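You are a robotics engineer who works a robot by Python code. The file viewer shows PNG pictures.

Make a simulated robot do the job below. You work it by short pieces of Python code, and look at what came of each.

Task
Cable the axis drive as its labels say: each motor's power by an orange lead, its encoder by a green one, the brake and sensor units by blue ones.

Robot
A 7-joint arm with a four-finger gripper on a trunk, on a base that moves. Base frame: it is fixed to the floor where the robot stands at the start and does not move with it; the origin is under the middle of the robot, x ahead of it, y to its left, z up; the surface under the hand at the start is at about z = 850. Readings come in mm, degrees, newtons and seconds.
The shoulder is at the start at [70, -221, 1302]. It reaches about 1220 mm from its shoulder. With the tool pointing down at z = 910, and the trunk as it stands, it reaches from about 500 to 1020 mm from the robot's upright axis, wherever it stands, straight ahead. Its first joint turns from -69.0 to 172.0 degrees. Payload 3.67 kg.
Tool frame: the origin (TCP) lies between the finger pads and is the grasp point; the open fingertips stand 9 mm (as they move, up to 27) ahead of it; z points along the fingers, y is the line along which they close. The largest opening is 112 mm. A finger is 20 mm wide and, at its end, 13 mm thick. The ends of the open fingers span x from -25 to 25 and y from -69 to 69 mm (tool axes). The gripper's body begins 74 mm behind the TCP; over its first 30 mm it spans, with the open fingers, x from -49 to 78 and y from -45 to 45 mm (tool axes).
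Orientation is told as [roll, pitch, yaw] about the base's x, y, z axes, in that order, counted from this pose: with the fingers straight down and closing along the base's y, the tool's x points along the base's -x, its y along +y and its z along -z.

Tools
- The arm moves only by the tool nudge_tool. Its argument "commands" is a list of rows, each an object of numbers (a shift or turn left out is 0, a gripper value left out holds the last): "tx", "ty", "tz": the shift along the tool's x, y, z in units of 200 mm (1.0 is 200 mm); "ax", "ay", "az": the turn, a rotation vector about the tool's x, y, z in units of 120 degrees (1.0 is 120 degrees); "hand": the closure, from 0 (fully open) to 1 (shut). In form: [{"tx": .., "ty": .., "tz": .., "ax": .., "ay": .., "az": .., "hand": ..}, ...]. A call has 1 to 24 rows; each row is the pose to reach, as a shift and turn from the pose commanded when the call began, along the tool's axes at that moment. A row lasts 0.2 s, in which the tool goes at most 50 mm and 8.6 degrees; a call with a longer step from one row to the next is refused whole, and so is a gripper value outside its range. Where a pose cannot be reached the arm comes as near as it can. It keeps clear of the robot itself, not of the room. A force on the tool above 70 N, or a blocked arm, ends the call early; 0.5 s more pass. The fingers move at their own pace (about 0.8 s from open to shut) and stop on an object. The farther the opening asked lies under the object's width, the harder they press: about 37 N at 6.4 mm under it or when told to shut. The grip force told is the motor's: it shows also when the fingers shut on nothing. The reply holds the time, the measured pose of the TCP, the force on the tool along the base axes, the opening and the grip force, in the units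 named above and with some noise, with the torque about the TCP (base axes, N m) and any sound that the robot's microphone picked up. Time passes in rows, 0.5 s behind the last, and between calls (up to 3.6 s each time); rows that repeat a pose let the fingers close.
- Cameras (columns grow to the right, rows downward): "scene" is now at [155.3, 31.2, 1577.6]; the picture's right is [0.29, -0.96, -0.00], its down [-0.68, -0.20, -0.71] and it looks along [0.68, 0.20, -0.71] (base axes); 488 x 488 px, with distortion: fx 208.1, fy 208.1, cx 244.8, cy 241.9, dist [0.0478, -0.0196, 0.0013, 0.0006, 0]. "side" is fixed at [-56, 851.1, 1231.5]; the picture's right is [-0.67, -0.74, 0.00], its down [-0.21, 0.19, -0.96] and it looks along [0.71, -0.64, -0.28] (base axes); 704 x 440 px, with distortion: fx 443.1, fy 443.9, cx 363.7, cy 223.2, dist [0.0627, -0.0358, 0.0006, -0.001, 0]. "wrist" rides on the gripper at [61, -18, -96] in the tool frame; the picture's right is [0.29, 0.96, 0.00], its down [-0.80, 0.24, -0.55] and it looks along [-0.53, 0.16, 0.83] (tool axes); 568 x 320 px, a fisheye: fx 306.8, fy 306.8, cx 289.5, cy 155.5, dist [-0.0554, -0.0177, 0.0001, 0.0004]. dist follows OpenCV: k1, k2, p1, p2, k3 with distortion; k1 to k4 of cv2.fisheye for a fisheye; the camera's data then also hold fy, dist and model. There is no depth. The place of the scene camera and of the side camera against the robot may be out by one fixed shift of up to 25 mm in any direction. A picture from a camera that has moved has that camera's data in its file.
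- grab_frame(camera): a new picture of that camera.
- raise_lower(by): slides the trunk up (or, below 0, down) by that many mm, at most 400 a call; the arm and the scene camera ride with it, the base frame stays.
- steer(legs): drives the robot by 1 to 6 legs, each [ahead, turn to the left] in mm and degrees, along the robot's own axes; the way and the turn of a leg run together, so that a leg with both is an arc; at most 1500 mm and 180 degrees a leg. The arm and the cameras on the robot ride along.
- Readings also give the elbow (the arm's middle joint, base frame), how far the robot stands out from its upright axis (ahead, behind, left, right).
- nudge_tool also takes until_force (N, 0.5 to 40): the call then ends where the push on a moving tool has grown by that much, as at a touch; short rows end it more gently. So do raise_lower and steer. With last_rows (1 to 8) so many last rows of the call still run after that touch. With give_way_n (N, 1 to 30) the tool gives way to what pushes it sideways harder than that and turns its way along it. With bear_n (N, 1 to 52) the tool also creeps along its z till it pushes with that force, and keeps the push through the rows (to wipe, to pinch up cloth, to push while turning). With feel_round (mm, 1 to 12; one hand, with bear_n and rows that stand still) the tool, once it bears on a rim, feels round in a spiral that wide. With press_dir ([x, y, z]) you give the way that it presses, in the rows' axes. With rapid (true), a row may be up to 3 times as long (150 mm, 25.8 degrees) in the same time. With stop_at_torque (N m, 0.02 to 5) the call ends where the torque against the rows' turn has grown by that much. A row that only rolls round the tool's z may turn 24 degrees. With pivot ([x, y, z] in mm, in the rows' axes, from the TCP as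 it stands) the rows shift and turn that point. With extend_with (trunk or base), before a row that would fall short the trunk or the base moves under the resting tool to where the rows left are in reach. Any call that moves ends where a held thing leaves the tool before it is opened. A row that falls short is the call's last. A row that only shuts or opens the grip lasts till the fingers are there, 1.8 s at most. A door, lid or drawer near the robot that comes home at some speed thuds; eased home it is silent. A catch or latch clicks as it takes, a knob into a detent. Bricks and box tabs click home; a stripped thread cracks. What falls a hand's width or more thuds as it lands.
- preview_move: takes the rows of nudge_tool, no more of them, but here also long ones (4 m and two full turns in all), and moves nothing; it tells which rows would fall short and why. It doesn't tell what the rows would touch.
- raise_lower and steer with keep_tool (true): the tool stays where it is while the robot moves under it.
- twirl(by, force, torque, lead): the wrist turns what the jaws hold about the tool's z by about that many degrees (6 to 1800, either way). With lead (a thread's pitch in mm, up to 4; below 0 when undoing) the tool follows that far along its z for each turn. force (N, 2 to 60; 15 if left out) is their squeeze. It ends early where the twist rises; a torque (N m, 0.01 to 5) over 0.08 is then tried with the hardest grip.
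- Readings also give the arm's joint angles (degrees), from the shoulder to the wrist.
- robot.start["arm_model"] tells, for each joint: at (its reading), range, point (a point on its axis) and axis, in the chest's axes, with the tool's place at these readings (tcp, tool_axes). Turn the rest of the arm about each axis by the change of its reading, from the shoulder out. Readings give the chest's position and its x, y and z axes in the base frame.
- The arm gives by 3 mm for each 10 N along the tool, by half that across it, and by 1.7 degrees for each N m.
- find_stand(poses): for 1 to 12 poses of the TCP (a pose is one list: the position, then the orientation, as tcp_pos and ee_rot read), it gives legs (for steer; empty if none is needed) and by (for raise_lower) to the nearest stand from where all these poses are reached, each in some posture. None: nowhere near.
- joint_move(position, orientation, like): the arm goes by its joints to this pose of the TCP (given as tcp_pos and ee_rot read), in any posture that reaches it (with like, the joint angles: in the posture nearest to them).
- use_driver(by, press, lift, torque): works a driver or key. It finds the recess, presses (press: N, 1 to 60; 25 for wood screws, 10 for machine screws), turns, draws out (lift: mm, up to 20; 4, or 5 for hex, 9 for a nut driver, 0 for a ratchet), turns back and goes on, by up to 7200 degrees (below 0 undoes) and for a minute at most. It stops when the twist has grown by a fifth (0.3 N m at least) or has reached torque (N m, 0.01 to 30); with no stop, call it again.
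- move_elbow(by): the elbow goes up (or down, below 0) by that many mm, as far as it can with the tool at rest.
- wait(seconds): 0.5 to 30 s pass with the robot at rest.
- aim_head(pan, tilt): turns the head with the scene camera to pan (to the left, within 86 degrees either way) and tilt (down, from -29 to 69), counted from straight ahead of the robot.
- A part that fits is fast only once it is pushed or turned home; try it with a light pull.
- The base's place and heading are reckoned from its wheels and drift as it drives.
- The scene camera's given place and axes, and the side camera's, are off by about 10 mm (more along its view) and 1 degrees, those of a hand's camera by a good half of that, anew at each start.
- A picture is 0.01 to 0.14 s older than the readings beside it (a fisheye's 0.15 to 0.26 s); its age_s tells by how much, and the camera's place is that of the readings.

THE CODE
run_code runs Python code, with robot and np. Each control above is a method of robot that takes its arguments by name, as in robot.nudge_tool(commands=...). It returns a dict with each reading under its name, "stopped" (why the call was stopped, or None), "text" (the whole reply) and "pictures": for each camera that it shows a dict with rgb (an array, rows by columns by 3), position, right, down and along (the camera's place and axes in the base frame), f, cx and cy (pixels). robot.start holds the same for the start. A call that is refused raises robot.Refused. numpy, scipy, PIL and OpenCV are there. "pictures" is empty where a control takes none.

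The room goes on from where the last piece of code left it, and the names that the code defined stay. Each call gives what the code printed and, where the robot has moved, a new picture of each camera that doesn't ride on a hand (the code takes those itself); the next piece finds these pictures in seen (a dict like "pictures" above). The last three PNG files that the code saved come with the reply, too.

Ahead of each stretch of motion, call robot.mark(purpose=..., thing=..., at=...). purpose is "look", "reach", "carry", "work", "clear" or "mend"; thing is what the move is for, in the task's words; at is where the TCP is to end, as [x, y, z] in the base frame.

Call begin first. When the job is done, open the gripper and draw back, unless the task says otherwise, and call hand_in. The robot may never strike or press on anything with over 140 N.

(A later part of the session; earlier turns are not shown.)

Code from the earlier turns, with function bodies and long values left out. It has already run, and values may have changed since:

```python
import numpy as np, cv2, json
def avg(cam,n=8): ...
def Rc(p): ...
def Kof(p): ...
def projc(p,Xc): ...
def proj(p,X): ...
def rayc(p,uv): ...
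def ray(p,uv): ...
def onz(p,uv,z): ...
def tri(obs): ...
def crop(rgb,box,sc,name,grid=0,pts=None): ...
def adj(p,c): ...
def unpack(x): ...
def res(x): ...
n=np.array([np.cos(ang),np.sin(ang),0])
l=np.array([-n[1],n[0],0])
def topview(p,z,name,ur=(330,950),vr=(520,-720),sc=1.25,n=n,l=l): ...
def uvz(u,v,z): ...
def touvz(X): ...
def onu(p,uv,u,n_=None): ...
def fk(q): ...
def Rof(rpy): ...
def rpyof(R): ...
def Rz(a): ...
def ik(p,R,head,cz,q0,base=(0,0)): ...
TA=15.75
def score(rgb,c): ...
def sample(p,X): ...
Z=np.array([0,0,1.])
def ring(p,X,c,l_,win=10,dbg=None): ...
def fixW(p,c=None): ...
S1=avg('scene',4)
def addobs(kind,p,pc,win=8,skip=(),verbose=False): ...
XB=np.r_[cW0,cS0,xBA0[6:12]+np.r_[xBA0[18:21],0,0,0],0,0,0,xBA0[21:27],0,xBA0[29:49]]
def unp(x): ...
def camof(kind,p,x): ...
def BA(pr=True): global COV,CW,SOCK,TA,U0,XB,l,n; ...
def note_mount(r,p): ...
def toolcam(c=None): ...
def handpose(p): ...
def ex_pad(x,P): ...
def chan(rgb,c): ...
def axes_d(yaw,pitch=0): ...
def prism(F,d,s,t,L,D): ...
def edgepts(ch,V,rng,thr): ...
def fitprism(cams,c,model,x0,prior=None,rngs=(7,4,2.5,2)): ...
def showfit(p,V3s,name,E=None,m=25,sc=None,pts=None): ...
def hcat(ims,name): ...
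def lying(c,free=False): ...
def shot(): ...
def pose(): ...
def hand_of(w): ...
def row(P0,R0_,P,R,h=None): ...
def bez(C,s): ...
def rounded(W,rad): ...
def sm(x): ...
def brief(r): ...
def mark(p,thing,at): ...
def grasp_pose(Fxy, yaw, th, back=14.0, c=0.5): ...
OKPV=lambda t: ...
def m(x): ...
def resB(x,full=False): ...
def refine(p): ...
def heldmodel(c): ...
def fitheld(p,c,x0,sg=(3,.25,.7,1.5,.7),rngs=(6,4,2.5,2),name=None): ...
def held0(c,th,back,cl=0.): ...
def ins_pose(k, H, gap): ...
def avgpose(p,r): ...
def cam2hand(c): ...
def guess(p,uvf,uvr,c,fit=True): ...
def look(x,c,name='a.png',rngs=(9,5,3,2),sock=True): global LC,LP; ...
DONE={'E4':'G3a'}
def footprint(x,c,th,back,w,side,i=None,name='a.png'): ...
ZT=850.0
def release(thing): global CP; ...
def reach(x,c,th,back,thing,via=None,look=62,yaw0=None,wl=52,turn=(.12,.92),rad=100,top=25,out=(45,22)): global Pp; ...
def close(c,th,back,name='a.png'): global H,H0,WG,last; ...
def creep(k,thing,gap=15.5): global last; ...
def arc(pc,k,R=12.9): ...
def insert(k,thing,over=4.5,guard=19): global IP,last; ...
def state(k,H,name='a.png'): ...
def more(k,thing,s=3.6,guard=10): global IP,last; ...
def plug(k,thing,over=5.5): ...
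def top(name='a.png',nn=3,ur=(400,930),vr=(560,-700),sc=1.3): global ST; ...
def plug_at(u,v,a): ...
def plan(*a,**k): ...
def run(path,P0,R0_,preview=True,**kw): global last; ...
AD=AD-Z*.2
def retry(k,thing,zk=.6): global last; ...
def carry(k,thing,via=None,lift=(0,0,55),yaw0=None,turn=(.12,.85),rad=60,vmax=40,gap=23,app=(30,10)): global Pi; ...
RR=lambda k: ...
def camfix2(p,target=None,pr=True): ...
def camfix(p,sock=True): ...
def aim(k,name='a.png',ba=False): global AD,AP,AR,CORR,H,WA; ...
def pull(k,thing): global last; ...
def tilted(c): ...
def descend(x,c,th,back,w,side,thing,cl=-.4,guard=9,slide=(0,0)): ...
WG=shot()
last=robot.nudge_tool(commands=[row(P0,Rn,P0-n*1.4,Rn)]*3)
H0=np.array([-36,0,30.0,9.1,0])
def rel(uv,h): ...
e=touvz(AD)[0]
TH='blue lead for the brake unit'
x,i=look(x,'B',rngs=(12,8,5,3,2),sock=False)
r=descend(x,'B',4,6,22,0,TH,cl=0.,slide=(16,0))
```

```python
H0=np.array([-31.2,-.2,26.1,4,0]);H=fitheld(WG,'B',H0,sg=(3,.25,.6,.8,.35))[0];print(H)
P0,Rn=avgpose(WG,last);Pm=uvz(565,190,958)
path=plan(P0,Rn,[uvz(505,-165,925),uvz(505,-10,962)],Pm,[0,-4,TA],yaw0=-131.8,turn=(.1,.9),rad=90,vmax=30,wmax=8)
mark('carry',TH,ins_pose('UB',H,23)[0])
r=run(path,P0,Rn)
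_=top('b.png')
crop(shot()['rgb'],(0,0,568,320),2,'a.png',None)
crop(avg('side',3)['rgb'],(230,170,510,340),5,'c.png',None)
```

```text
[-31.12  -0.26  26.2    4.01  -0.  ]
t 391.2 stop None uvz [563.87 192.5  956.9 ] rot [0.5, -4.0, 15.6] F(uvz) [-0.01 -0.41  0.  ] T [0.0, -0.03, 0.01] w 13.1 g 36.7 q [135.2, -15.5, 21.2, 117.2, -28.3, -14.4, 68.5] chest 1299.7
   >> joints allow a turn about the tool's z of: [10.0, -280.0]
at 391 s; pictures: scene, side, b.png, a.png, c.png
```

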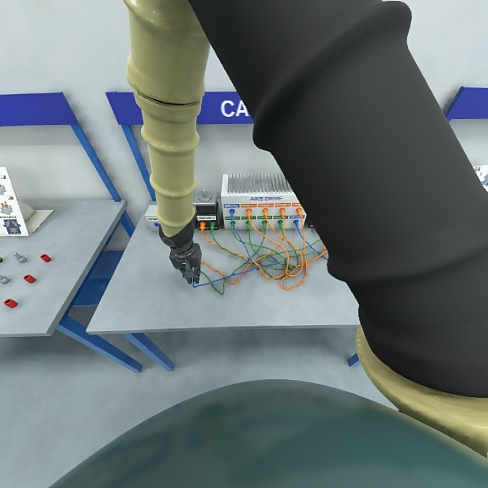

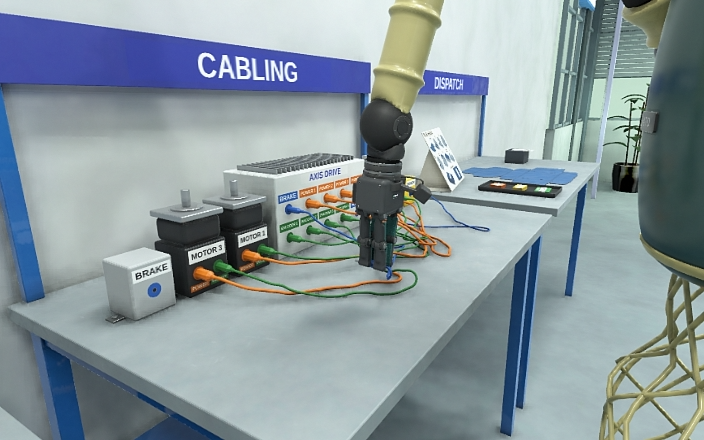

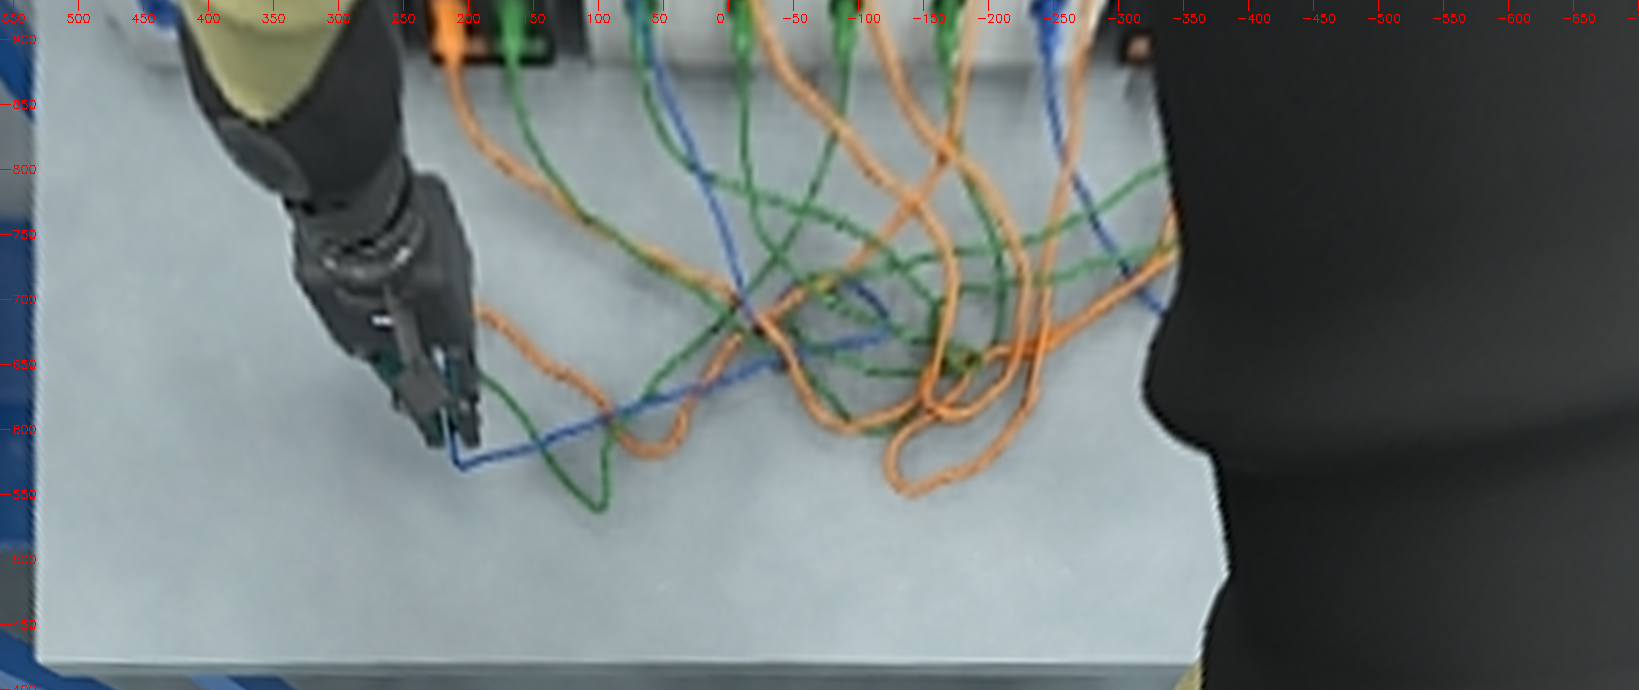

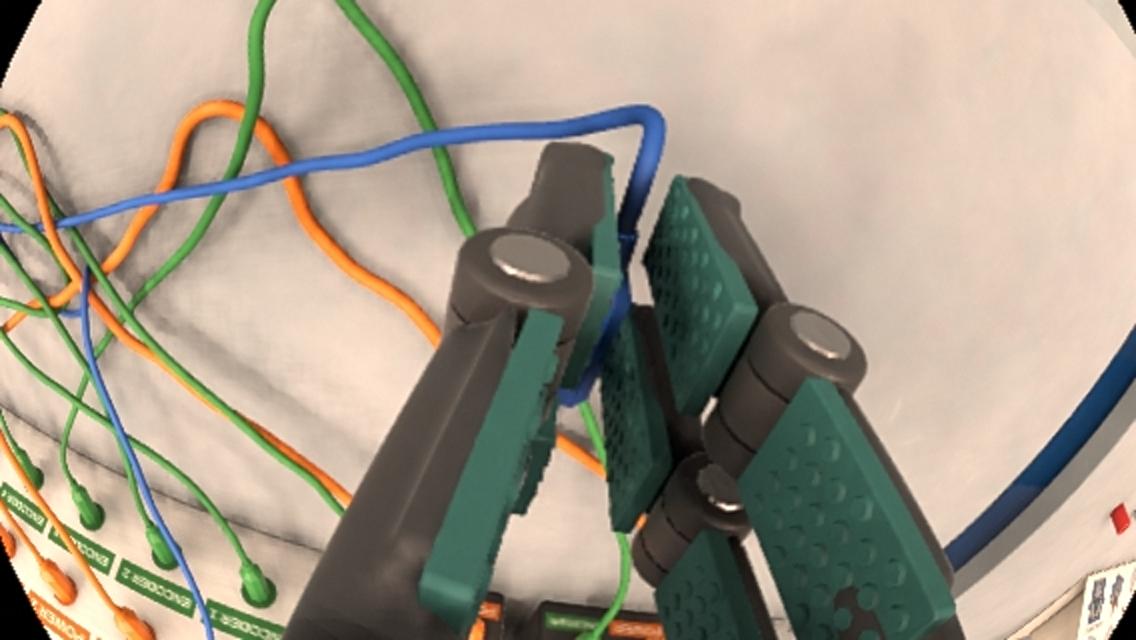

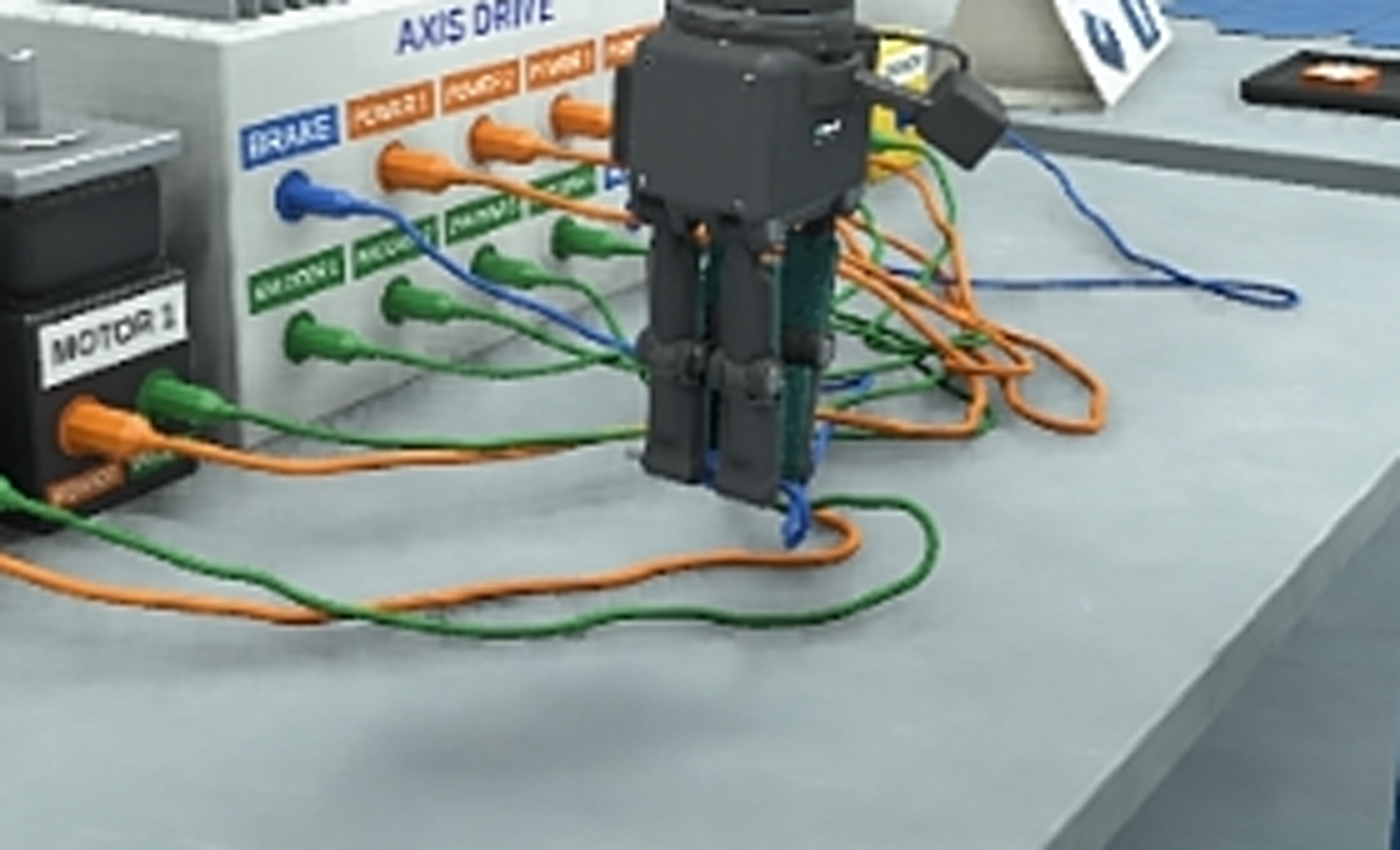

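```python
P0,Rn=avgpose(shot(),last);Pi,Ri=ins_pose('UB',H,23);Pi=Pi+Z*1.0
path=plan(P0,Rn,[uvz(680,385,950),Pi-n*42+Z*12],Pi,rpyof(Ri),turn=(.1,.8),rad=90,vmax=28,acc=9)
a,b=path[-2],path[-1];path=path[:-1]+[(b[0]+(a[0]-b[0])*.15,b[1],None),b];print(len(path))
mark('carry',TH,Pi);r=run(path,P0,Rn)
aim('UB')
_=top('b.png')
```

```text
18
t 395.4 stop None uvz [827.33 414.84 918.4 ] rot [-0.3, -4.1, 15.7] F(uvz) [ 0.44 -0.64 -0.4 ] T [-0.05, 0.01, 0.03] w 13.1 g 37.1 q [103.4, -15.1, 28.5, 52.4, -34.2, -53.7, 57.5] chest 1299.5
   >> joints allow a turn about the tool's z of: [120.0, -240.0]
rings [('UB', 51), ('M3P', 96), ('M3E', 88)] corr [ 0.12 -1.14  0.78 -0.06 -0.04 -0.01] off [0.05 0.17]
held [-31.07  -0.33  26.43   3.92   0.03] change [ 0.04 -0.07  0.23 -0.09  0.03] 15 15
to go (u,v,z) [23.87  4.23 -1.07] rot [-0.35 -4.15 15.7 ] want [ 0.   -3.92 15.54]
at 395 s; pictures: scene, side, a.png, b.png
```

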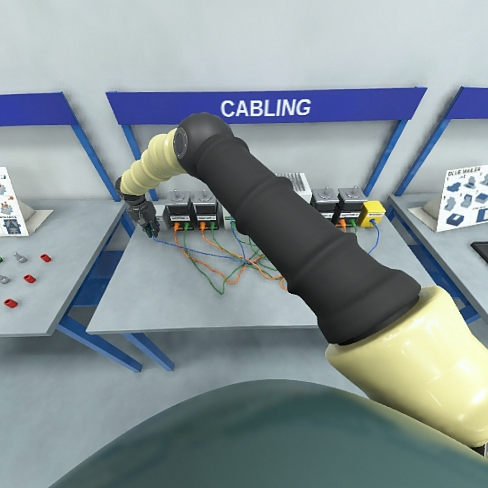

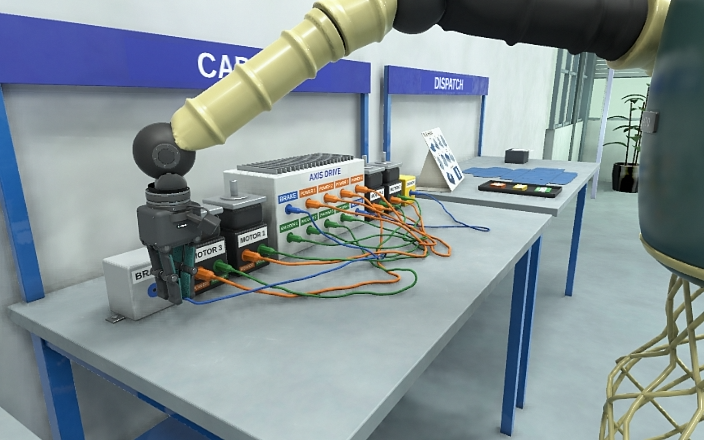

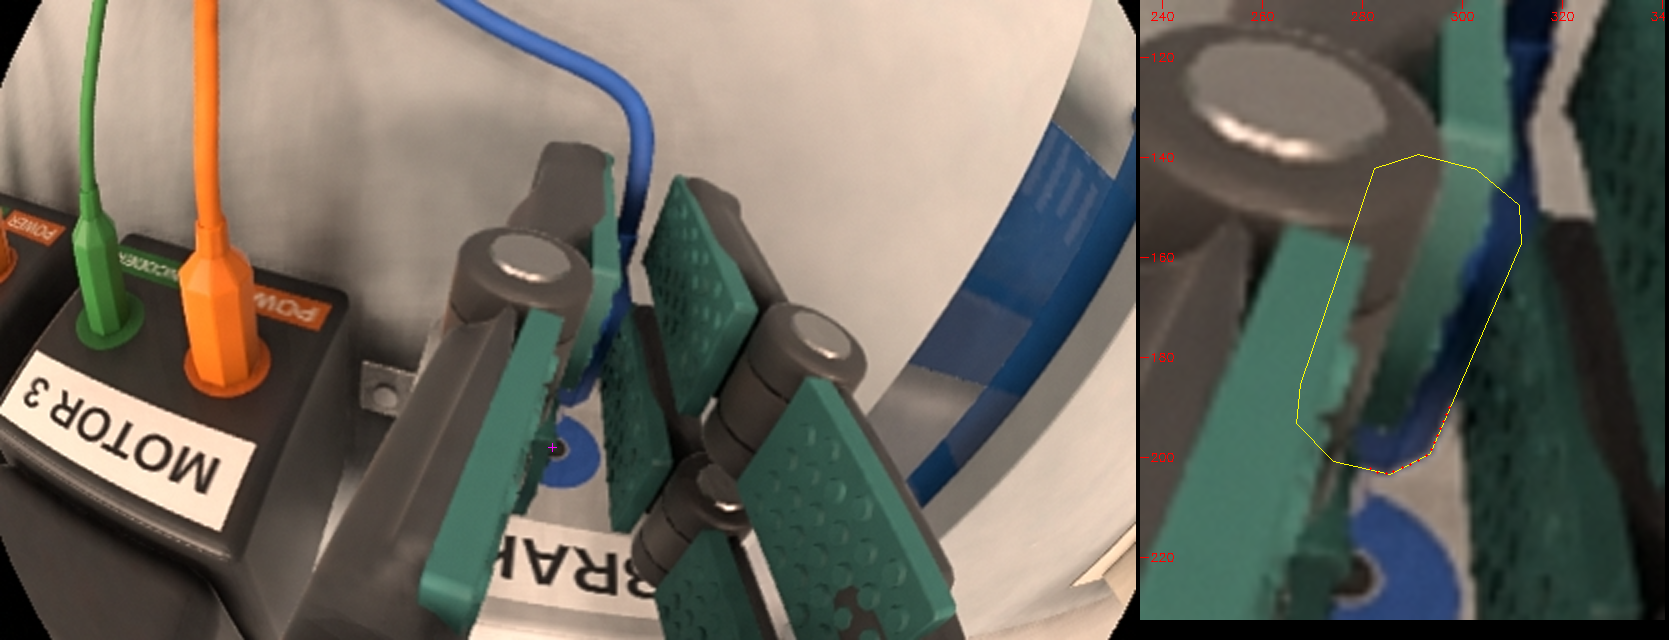

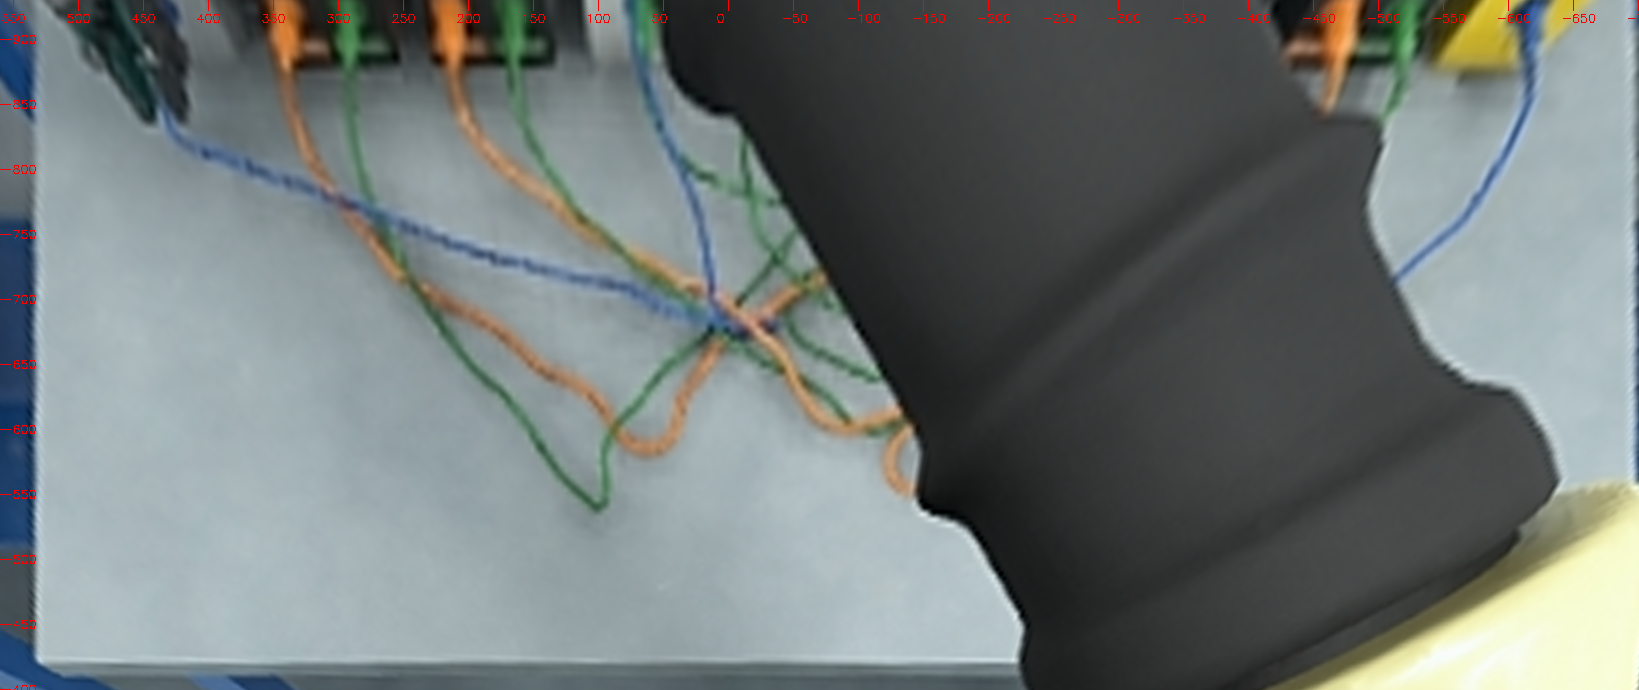

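```python
creep('UB',TH);aim('UB')
e=touvz(AD)[0]
if abs(e[1])<1.5 and abs(e[2]+.55)<1.5:
    if plug('UB',TH): DONE['UB']='B2a'
print(len(DONE))
```

```text
t 396.4 stop None uvz [836.68 418.98 917.6 ] rot [-0.3, -4.1, 15.7] F(uvz) [-0.85 -0.8  -0.4 ] T [-0.06, -0.03, 0.01] w 13.1 g 36.6 q [102.0, -15.5, 28.5, 49.3, -34.0, -55.2, 56.4] chest 1299.5
   >> joints allow a turn about the tool's z of: [120.0, -240.0]
[0.6, -0.7, 1299.5]
rings [('UB', 47), ('M3E', 76)] corr [-1.4  -0.62 -0.05 -0.06  0.02  0.  ] off [-0.12  0.2 ]
held [-30.92  -0.31  26.38   3.97   0.01] change [ 0.15  0.02 -0.05  0.05 -0.01] 9 9
to go (u,v,z) [16.32 -1.31  0.29] rot [-0.34 -4.04 15.66] want [ 0.   -3.97 15.56]
t 399.5 stop stopped in row 12: the force on the tool changed by as much as was asked; the commanded pose now lies on the row's line, as far along as the tool got uvz [850.57 416.66 920.  ] rot [-0.5, -3.8, 15.6] F(uvz) [-5.02 -0.88  2.2 ] T [-0.03, -0.03, 0.0] w 13.1 g 36.5 q [100.5, -15.6, 28.3, 45.5, -33.4, -57.5, 54.5] chest 1299.5
   >> joints allow a turn about the tool's z of: [120.0, -230.0]
   >> heard: snap
   >> stopped in row 12: the force on the tool changed by as much as was asked; the commanded pose now lies on the row's line, as far along as the tool got
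rings [('M3P', 76), ('M3E', 76)] corr [-0.68 -0.55 -0.11 -0.    0.01 -0.03] off [0. 0.]
held [-30.92  -0.31  26.38   3.97   0.01] 0 0 front-socket [-1.4  -0.33  1.87] rot [-0.56 -3.77 15.6 ] chest [0.0, -0.9, 1299.5]
t 400.4 stop None uvz [850.42 416.5  919.8 ] rot [-0.4, -4.1, 15.6] F(uvz) [ 5.72  1.52 -0.5 ] T [0.08, -0.12, 0.08] w 13.1 g 36.8 q [100.9, -15.6, 28.1, 46.4, -33.5, -56.7, 54.8] chest 1300.2
   >> mean force: [5.79, 3.03, -0.34]
   >> joints allow a turn about the tool's z of: [120.0, -230.0]
mean force uvz [ 6.39  1.36 -0.34]
rings [('M3P', 93), ('M3E', 82)] corr [ 0.06 -0.25  0.7  -0.02 -0.02  0.  ] off [0. 0.]
held [-30.92  -0.31  26.38   3.97   0.01] 0 0 front-socket [-1.24 -0.41  1.63] rot [-0.43 -4.14 15.66] chest [1.2, 0.5, 1300.2]
HOME
20
at 400 s; pictures: scene, side, a.png
```

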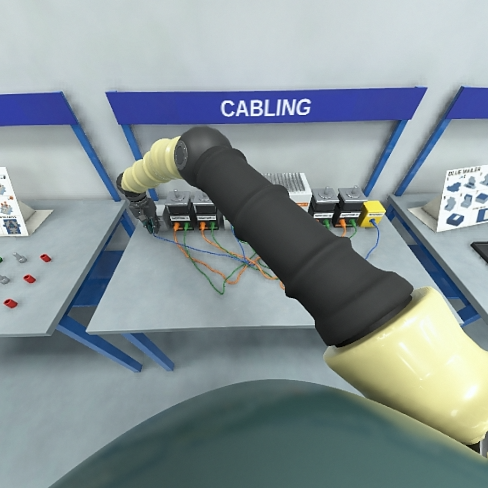

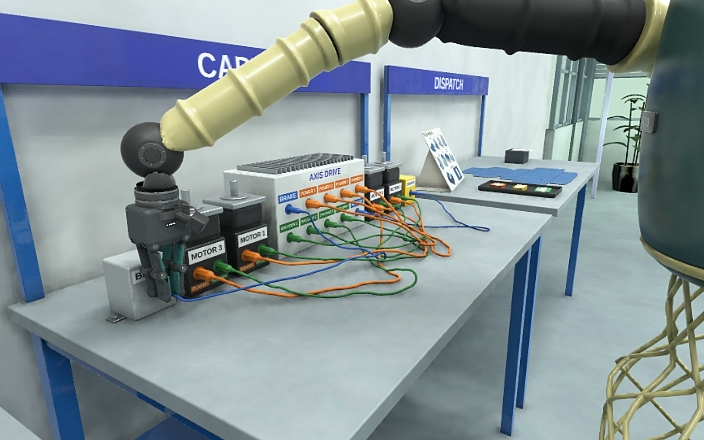

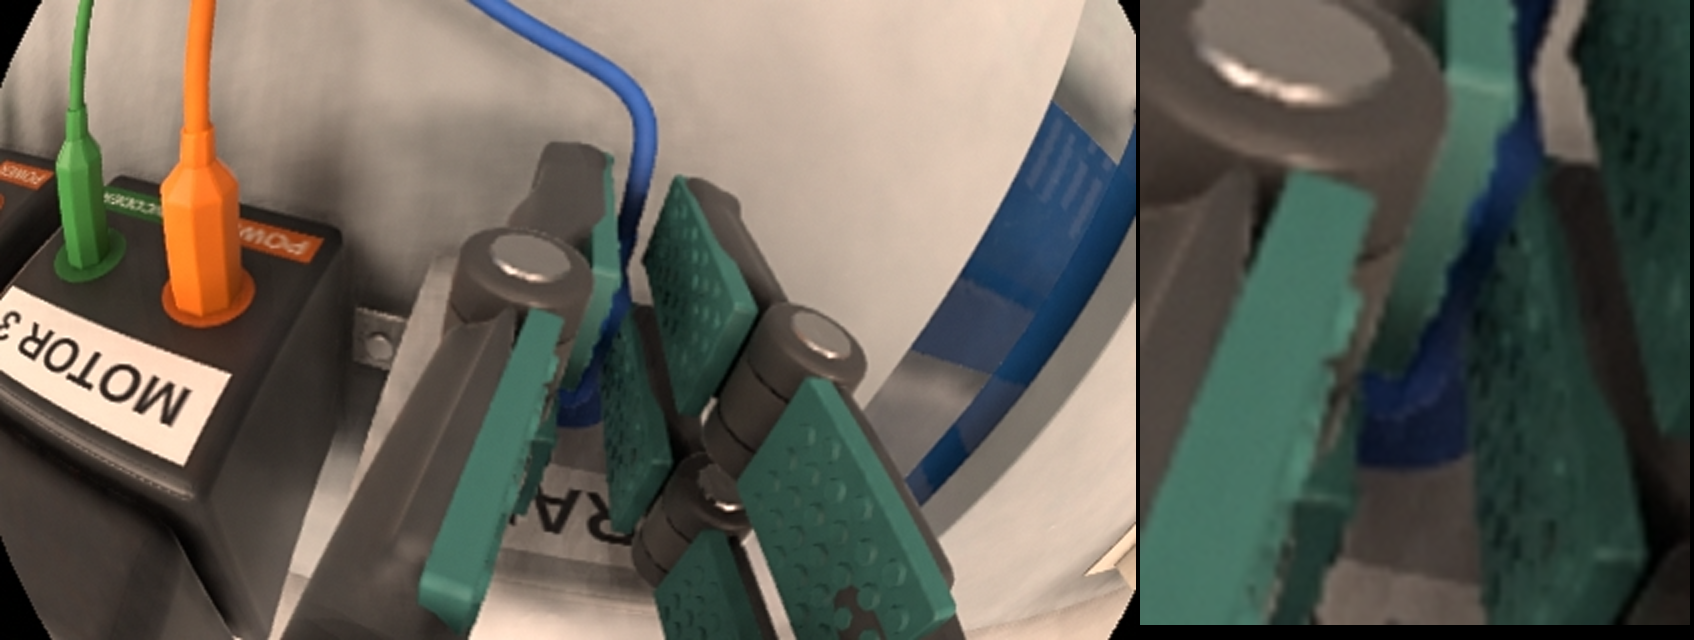

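```python
r=release('blue plug in the brake unit')
P0,Rn=avgpose(shot(),last);Pe=uvz(665,60,1065)
path=plan(P0,Rn,[P0+Z*40-n*60,uvz(690,290,1060)],Pe,[0,-4,TA],turn=(.1,.9),rad=90,h0=hand_of(last['width']),h1=0.,hwin=(.25,.8))
mark('clear','the cabled axis drive',Pe);r=run(path,P0,Rn)
p=avg('side',6);crop(p['rgb'],(120,165,440,320),5,'a.png',None)
p=avg('scene',6);crop(p['rgb'],(135,165,395,310),6,'b.png',None)
crop(shot()['rgb'],(0,0,568,320),3,'c.png',None)
```

```text
t 403.1 stop None uvz [841.05 417.14 944.3 ] rot [-0.4, -4.0, 15.8] F(uvz) [-0.4 -0.3 -0.1] T [-0.01, 0.03, 0.0] w 24.0 g 0.0 q [104.0, -15.3, 28.5, 49.6, -32.6, -56.7, 55.4] chest 1300.2
   >> joints allow a turn about the tool's z of: [120.0, -240.0]
t 406.1 stop None uvz [ 663.34   59.93 1064.5 ] rot [0.2, -3.9, 15.3] F(uvz) [ 0.48 -0.13  0.3 ] T [0.01, 0.03, -0.01] w 111.6 g 0.1 q [141.5, 7.4, 17.9, 118.2, -41.3, -28.3, 62.4] chest 1301.2
   >> joints allow a turn about the tool's z of: [140.0, -260.0]
at 406 s; pictures: scene, side, a.png, b.png, c.png
```

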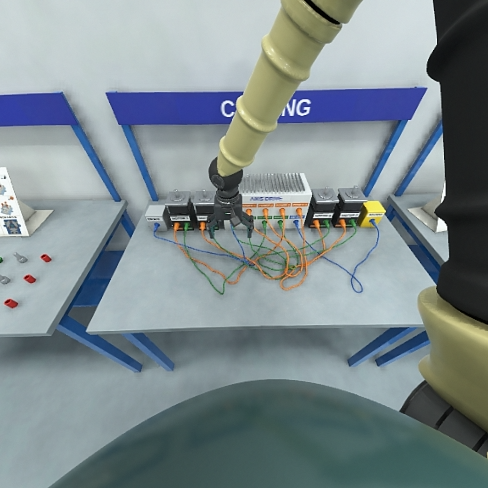

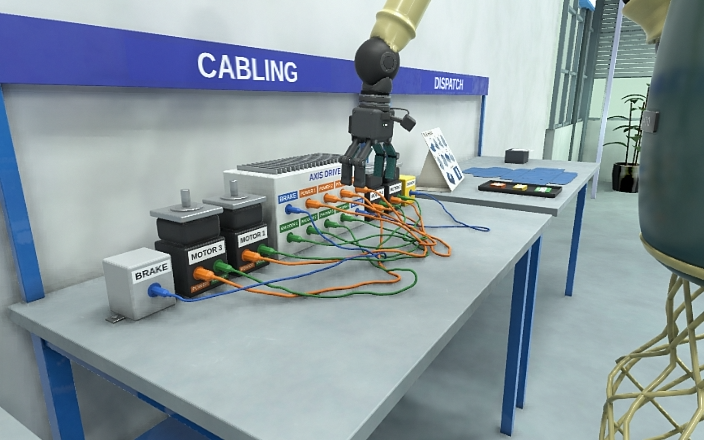

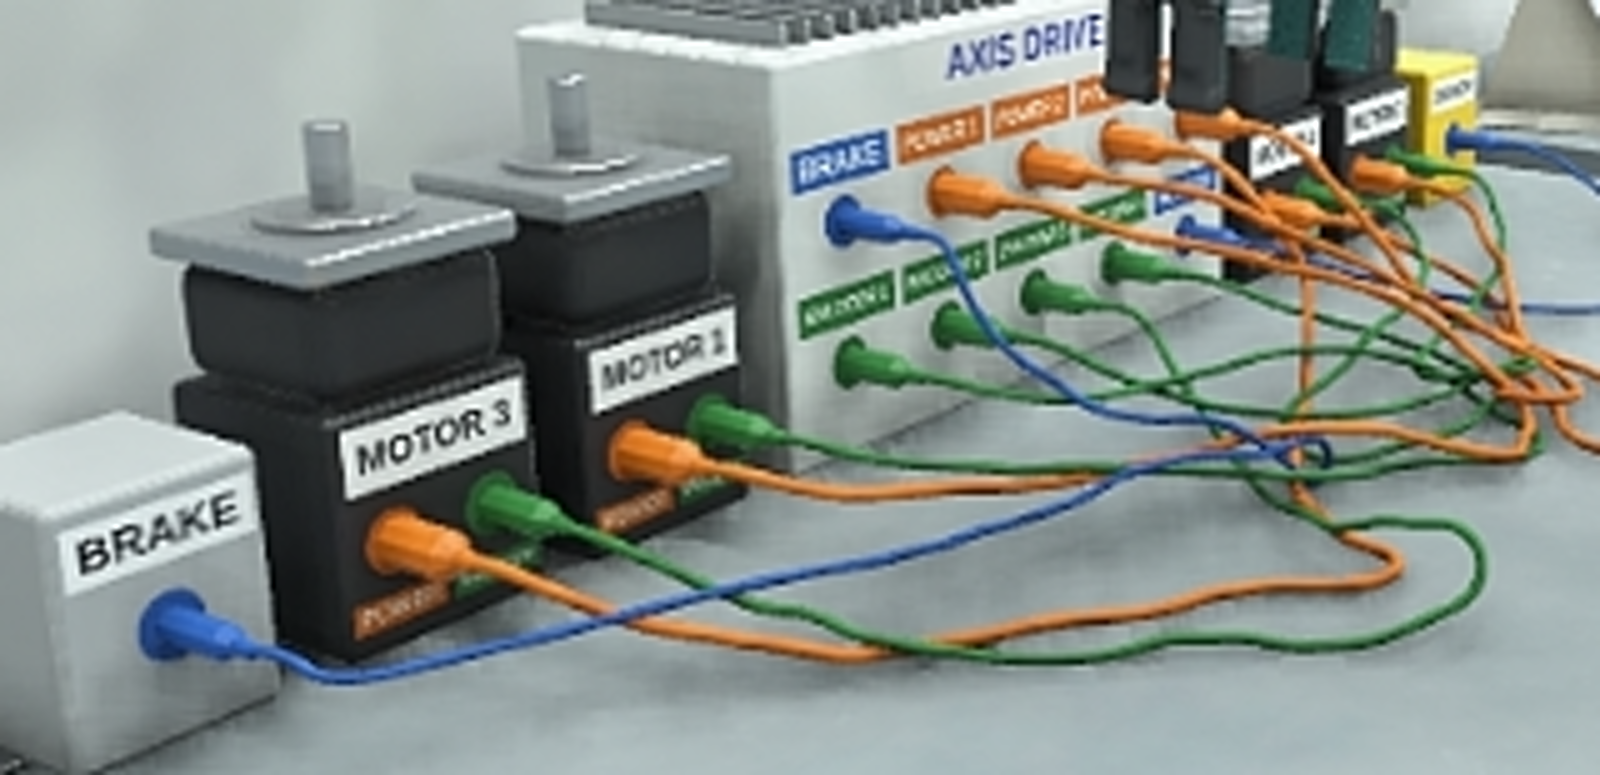

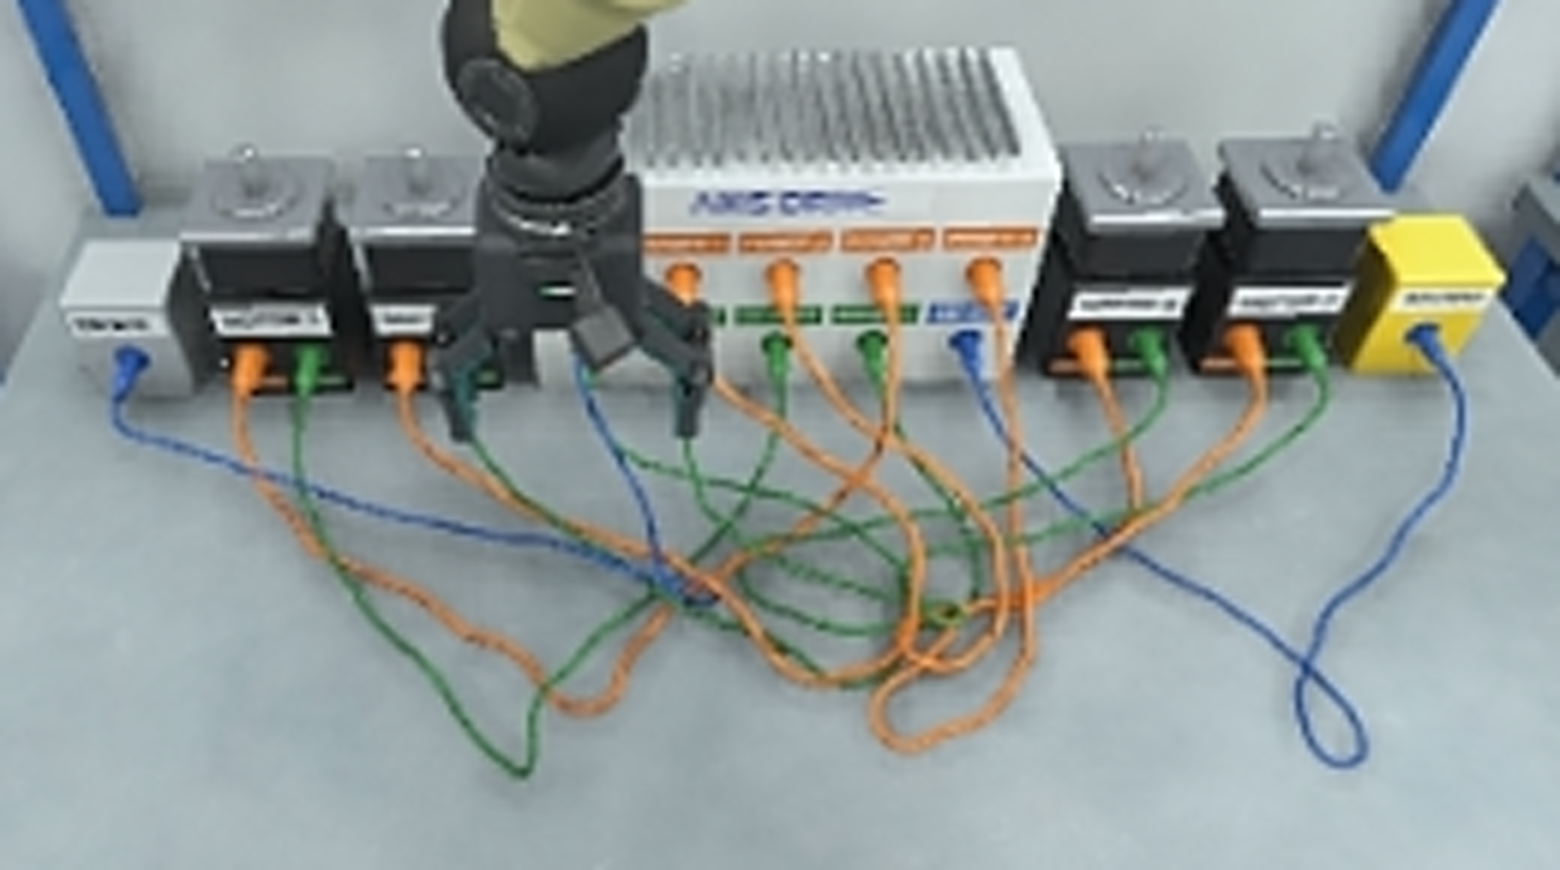

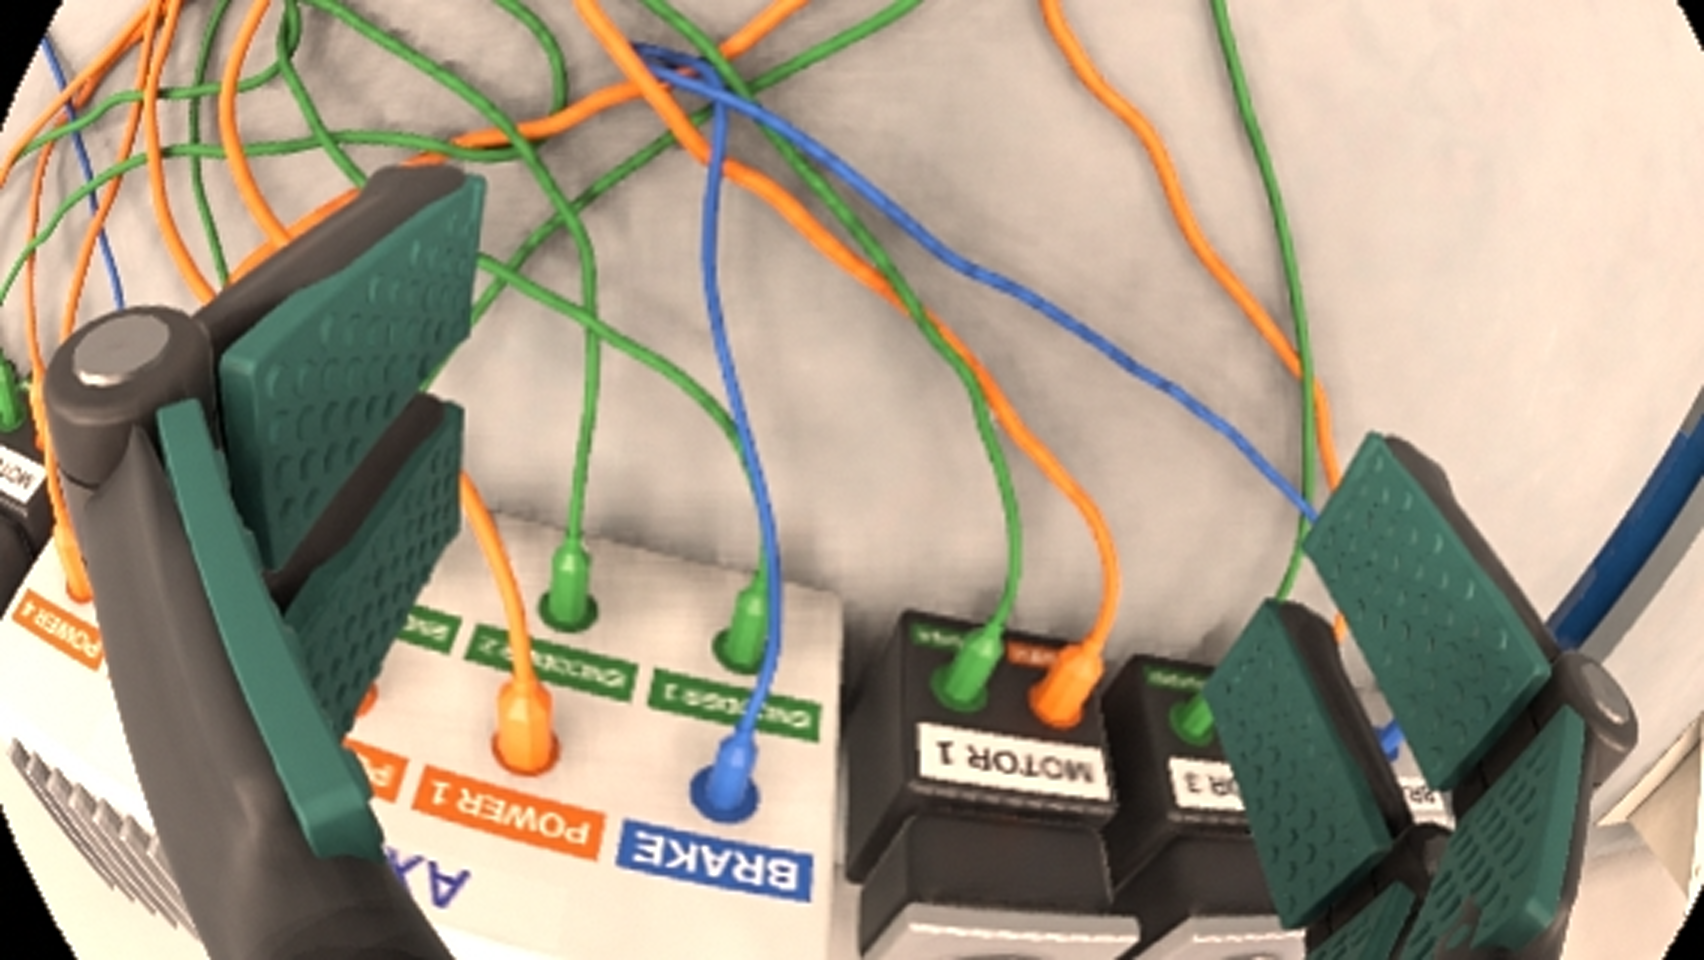

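```python
p=avg('wrist',4);crop(p['rgb'],(0,0,200,110),8,'a.png',None)
_=top('b.png',nn=10,ur=(540,880),vr=(100,-360),sc=3.4)
try:
    S1c=fixW(S1,XB[6:12]);topview(S1c,ZT+5,'c.png',ur=(400,930),vr=(560,-700),sc=1.3,n=n,l=l)
except Exception as e: print(e)
for k in ['G1a','G1b','G2a','G2b','G3a','G3b','O1a','O1b','O2a','O2b','O3a','O3b','O4a']:
    v=globals()[k];print(k,touvz([v[0],v[1],0])[0,:2],round(v[2]-TA))
```

```text
G1a [493.69 476.21] 163
G1b [484.01 440.5 ] 160
G2a [758.63 474.87] 67
G2b [723.81 486.16] 69
G3a [812.81 104.73] 35
G3b [797.37 130.61] 36
O1a [816.39 304.3 ] 83
O1b [762.25 273.4 ] 68
O2a [630.61 287.91] 71
O2b [599.51 298.4 ] 73
O3a [ 826.81 -372.8 ] -50
O3b [ 786.1  -397.97] -68
O4a [ 641.19 -271.52] -59
at 406 s; pictures: a.png, b.png, c.png
```

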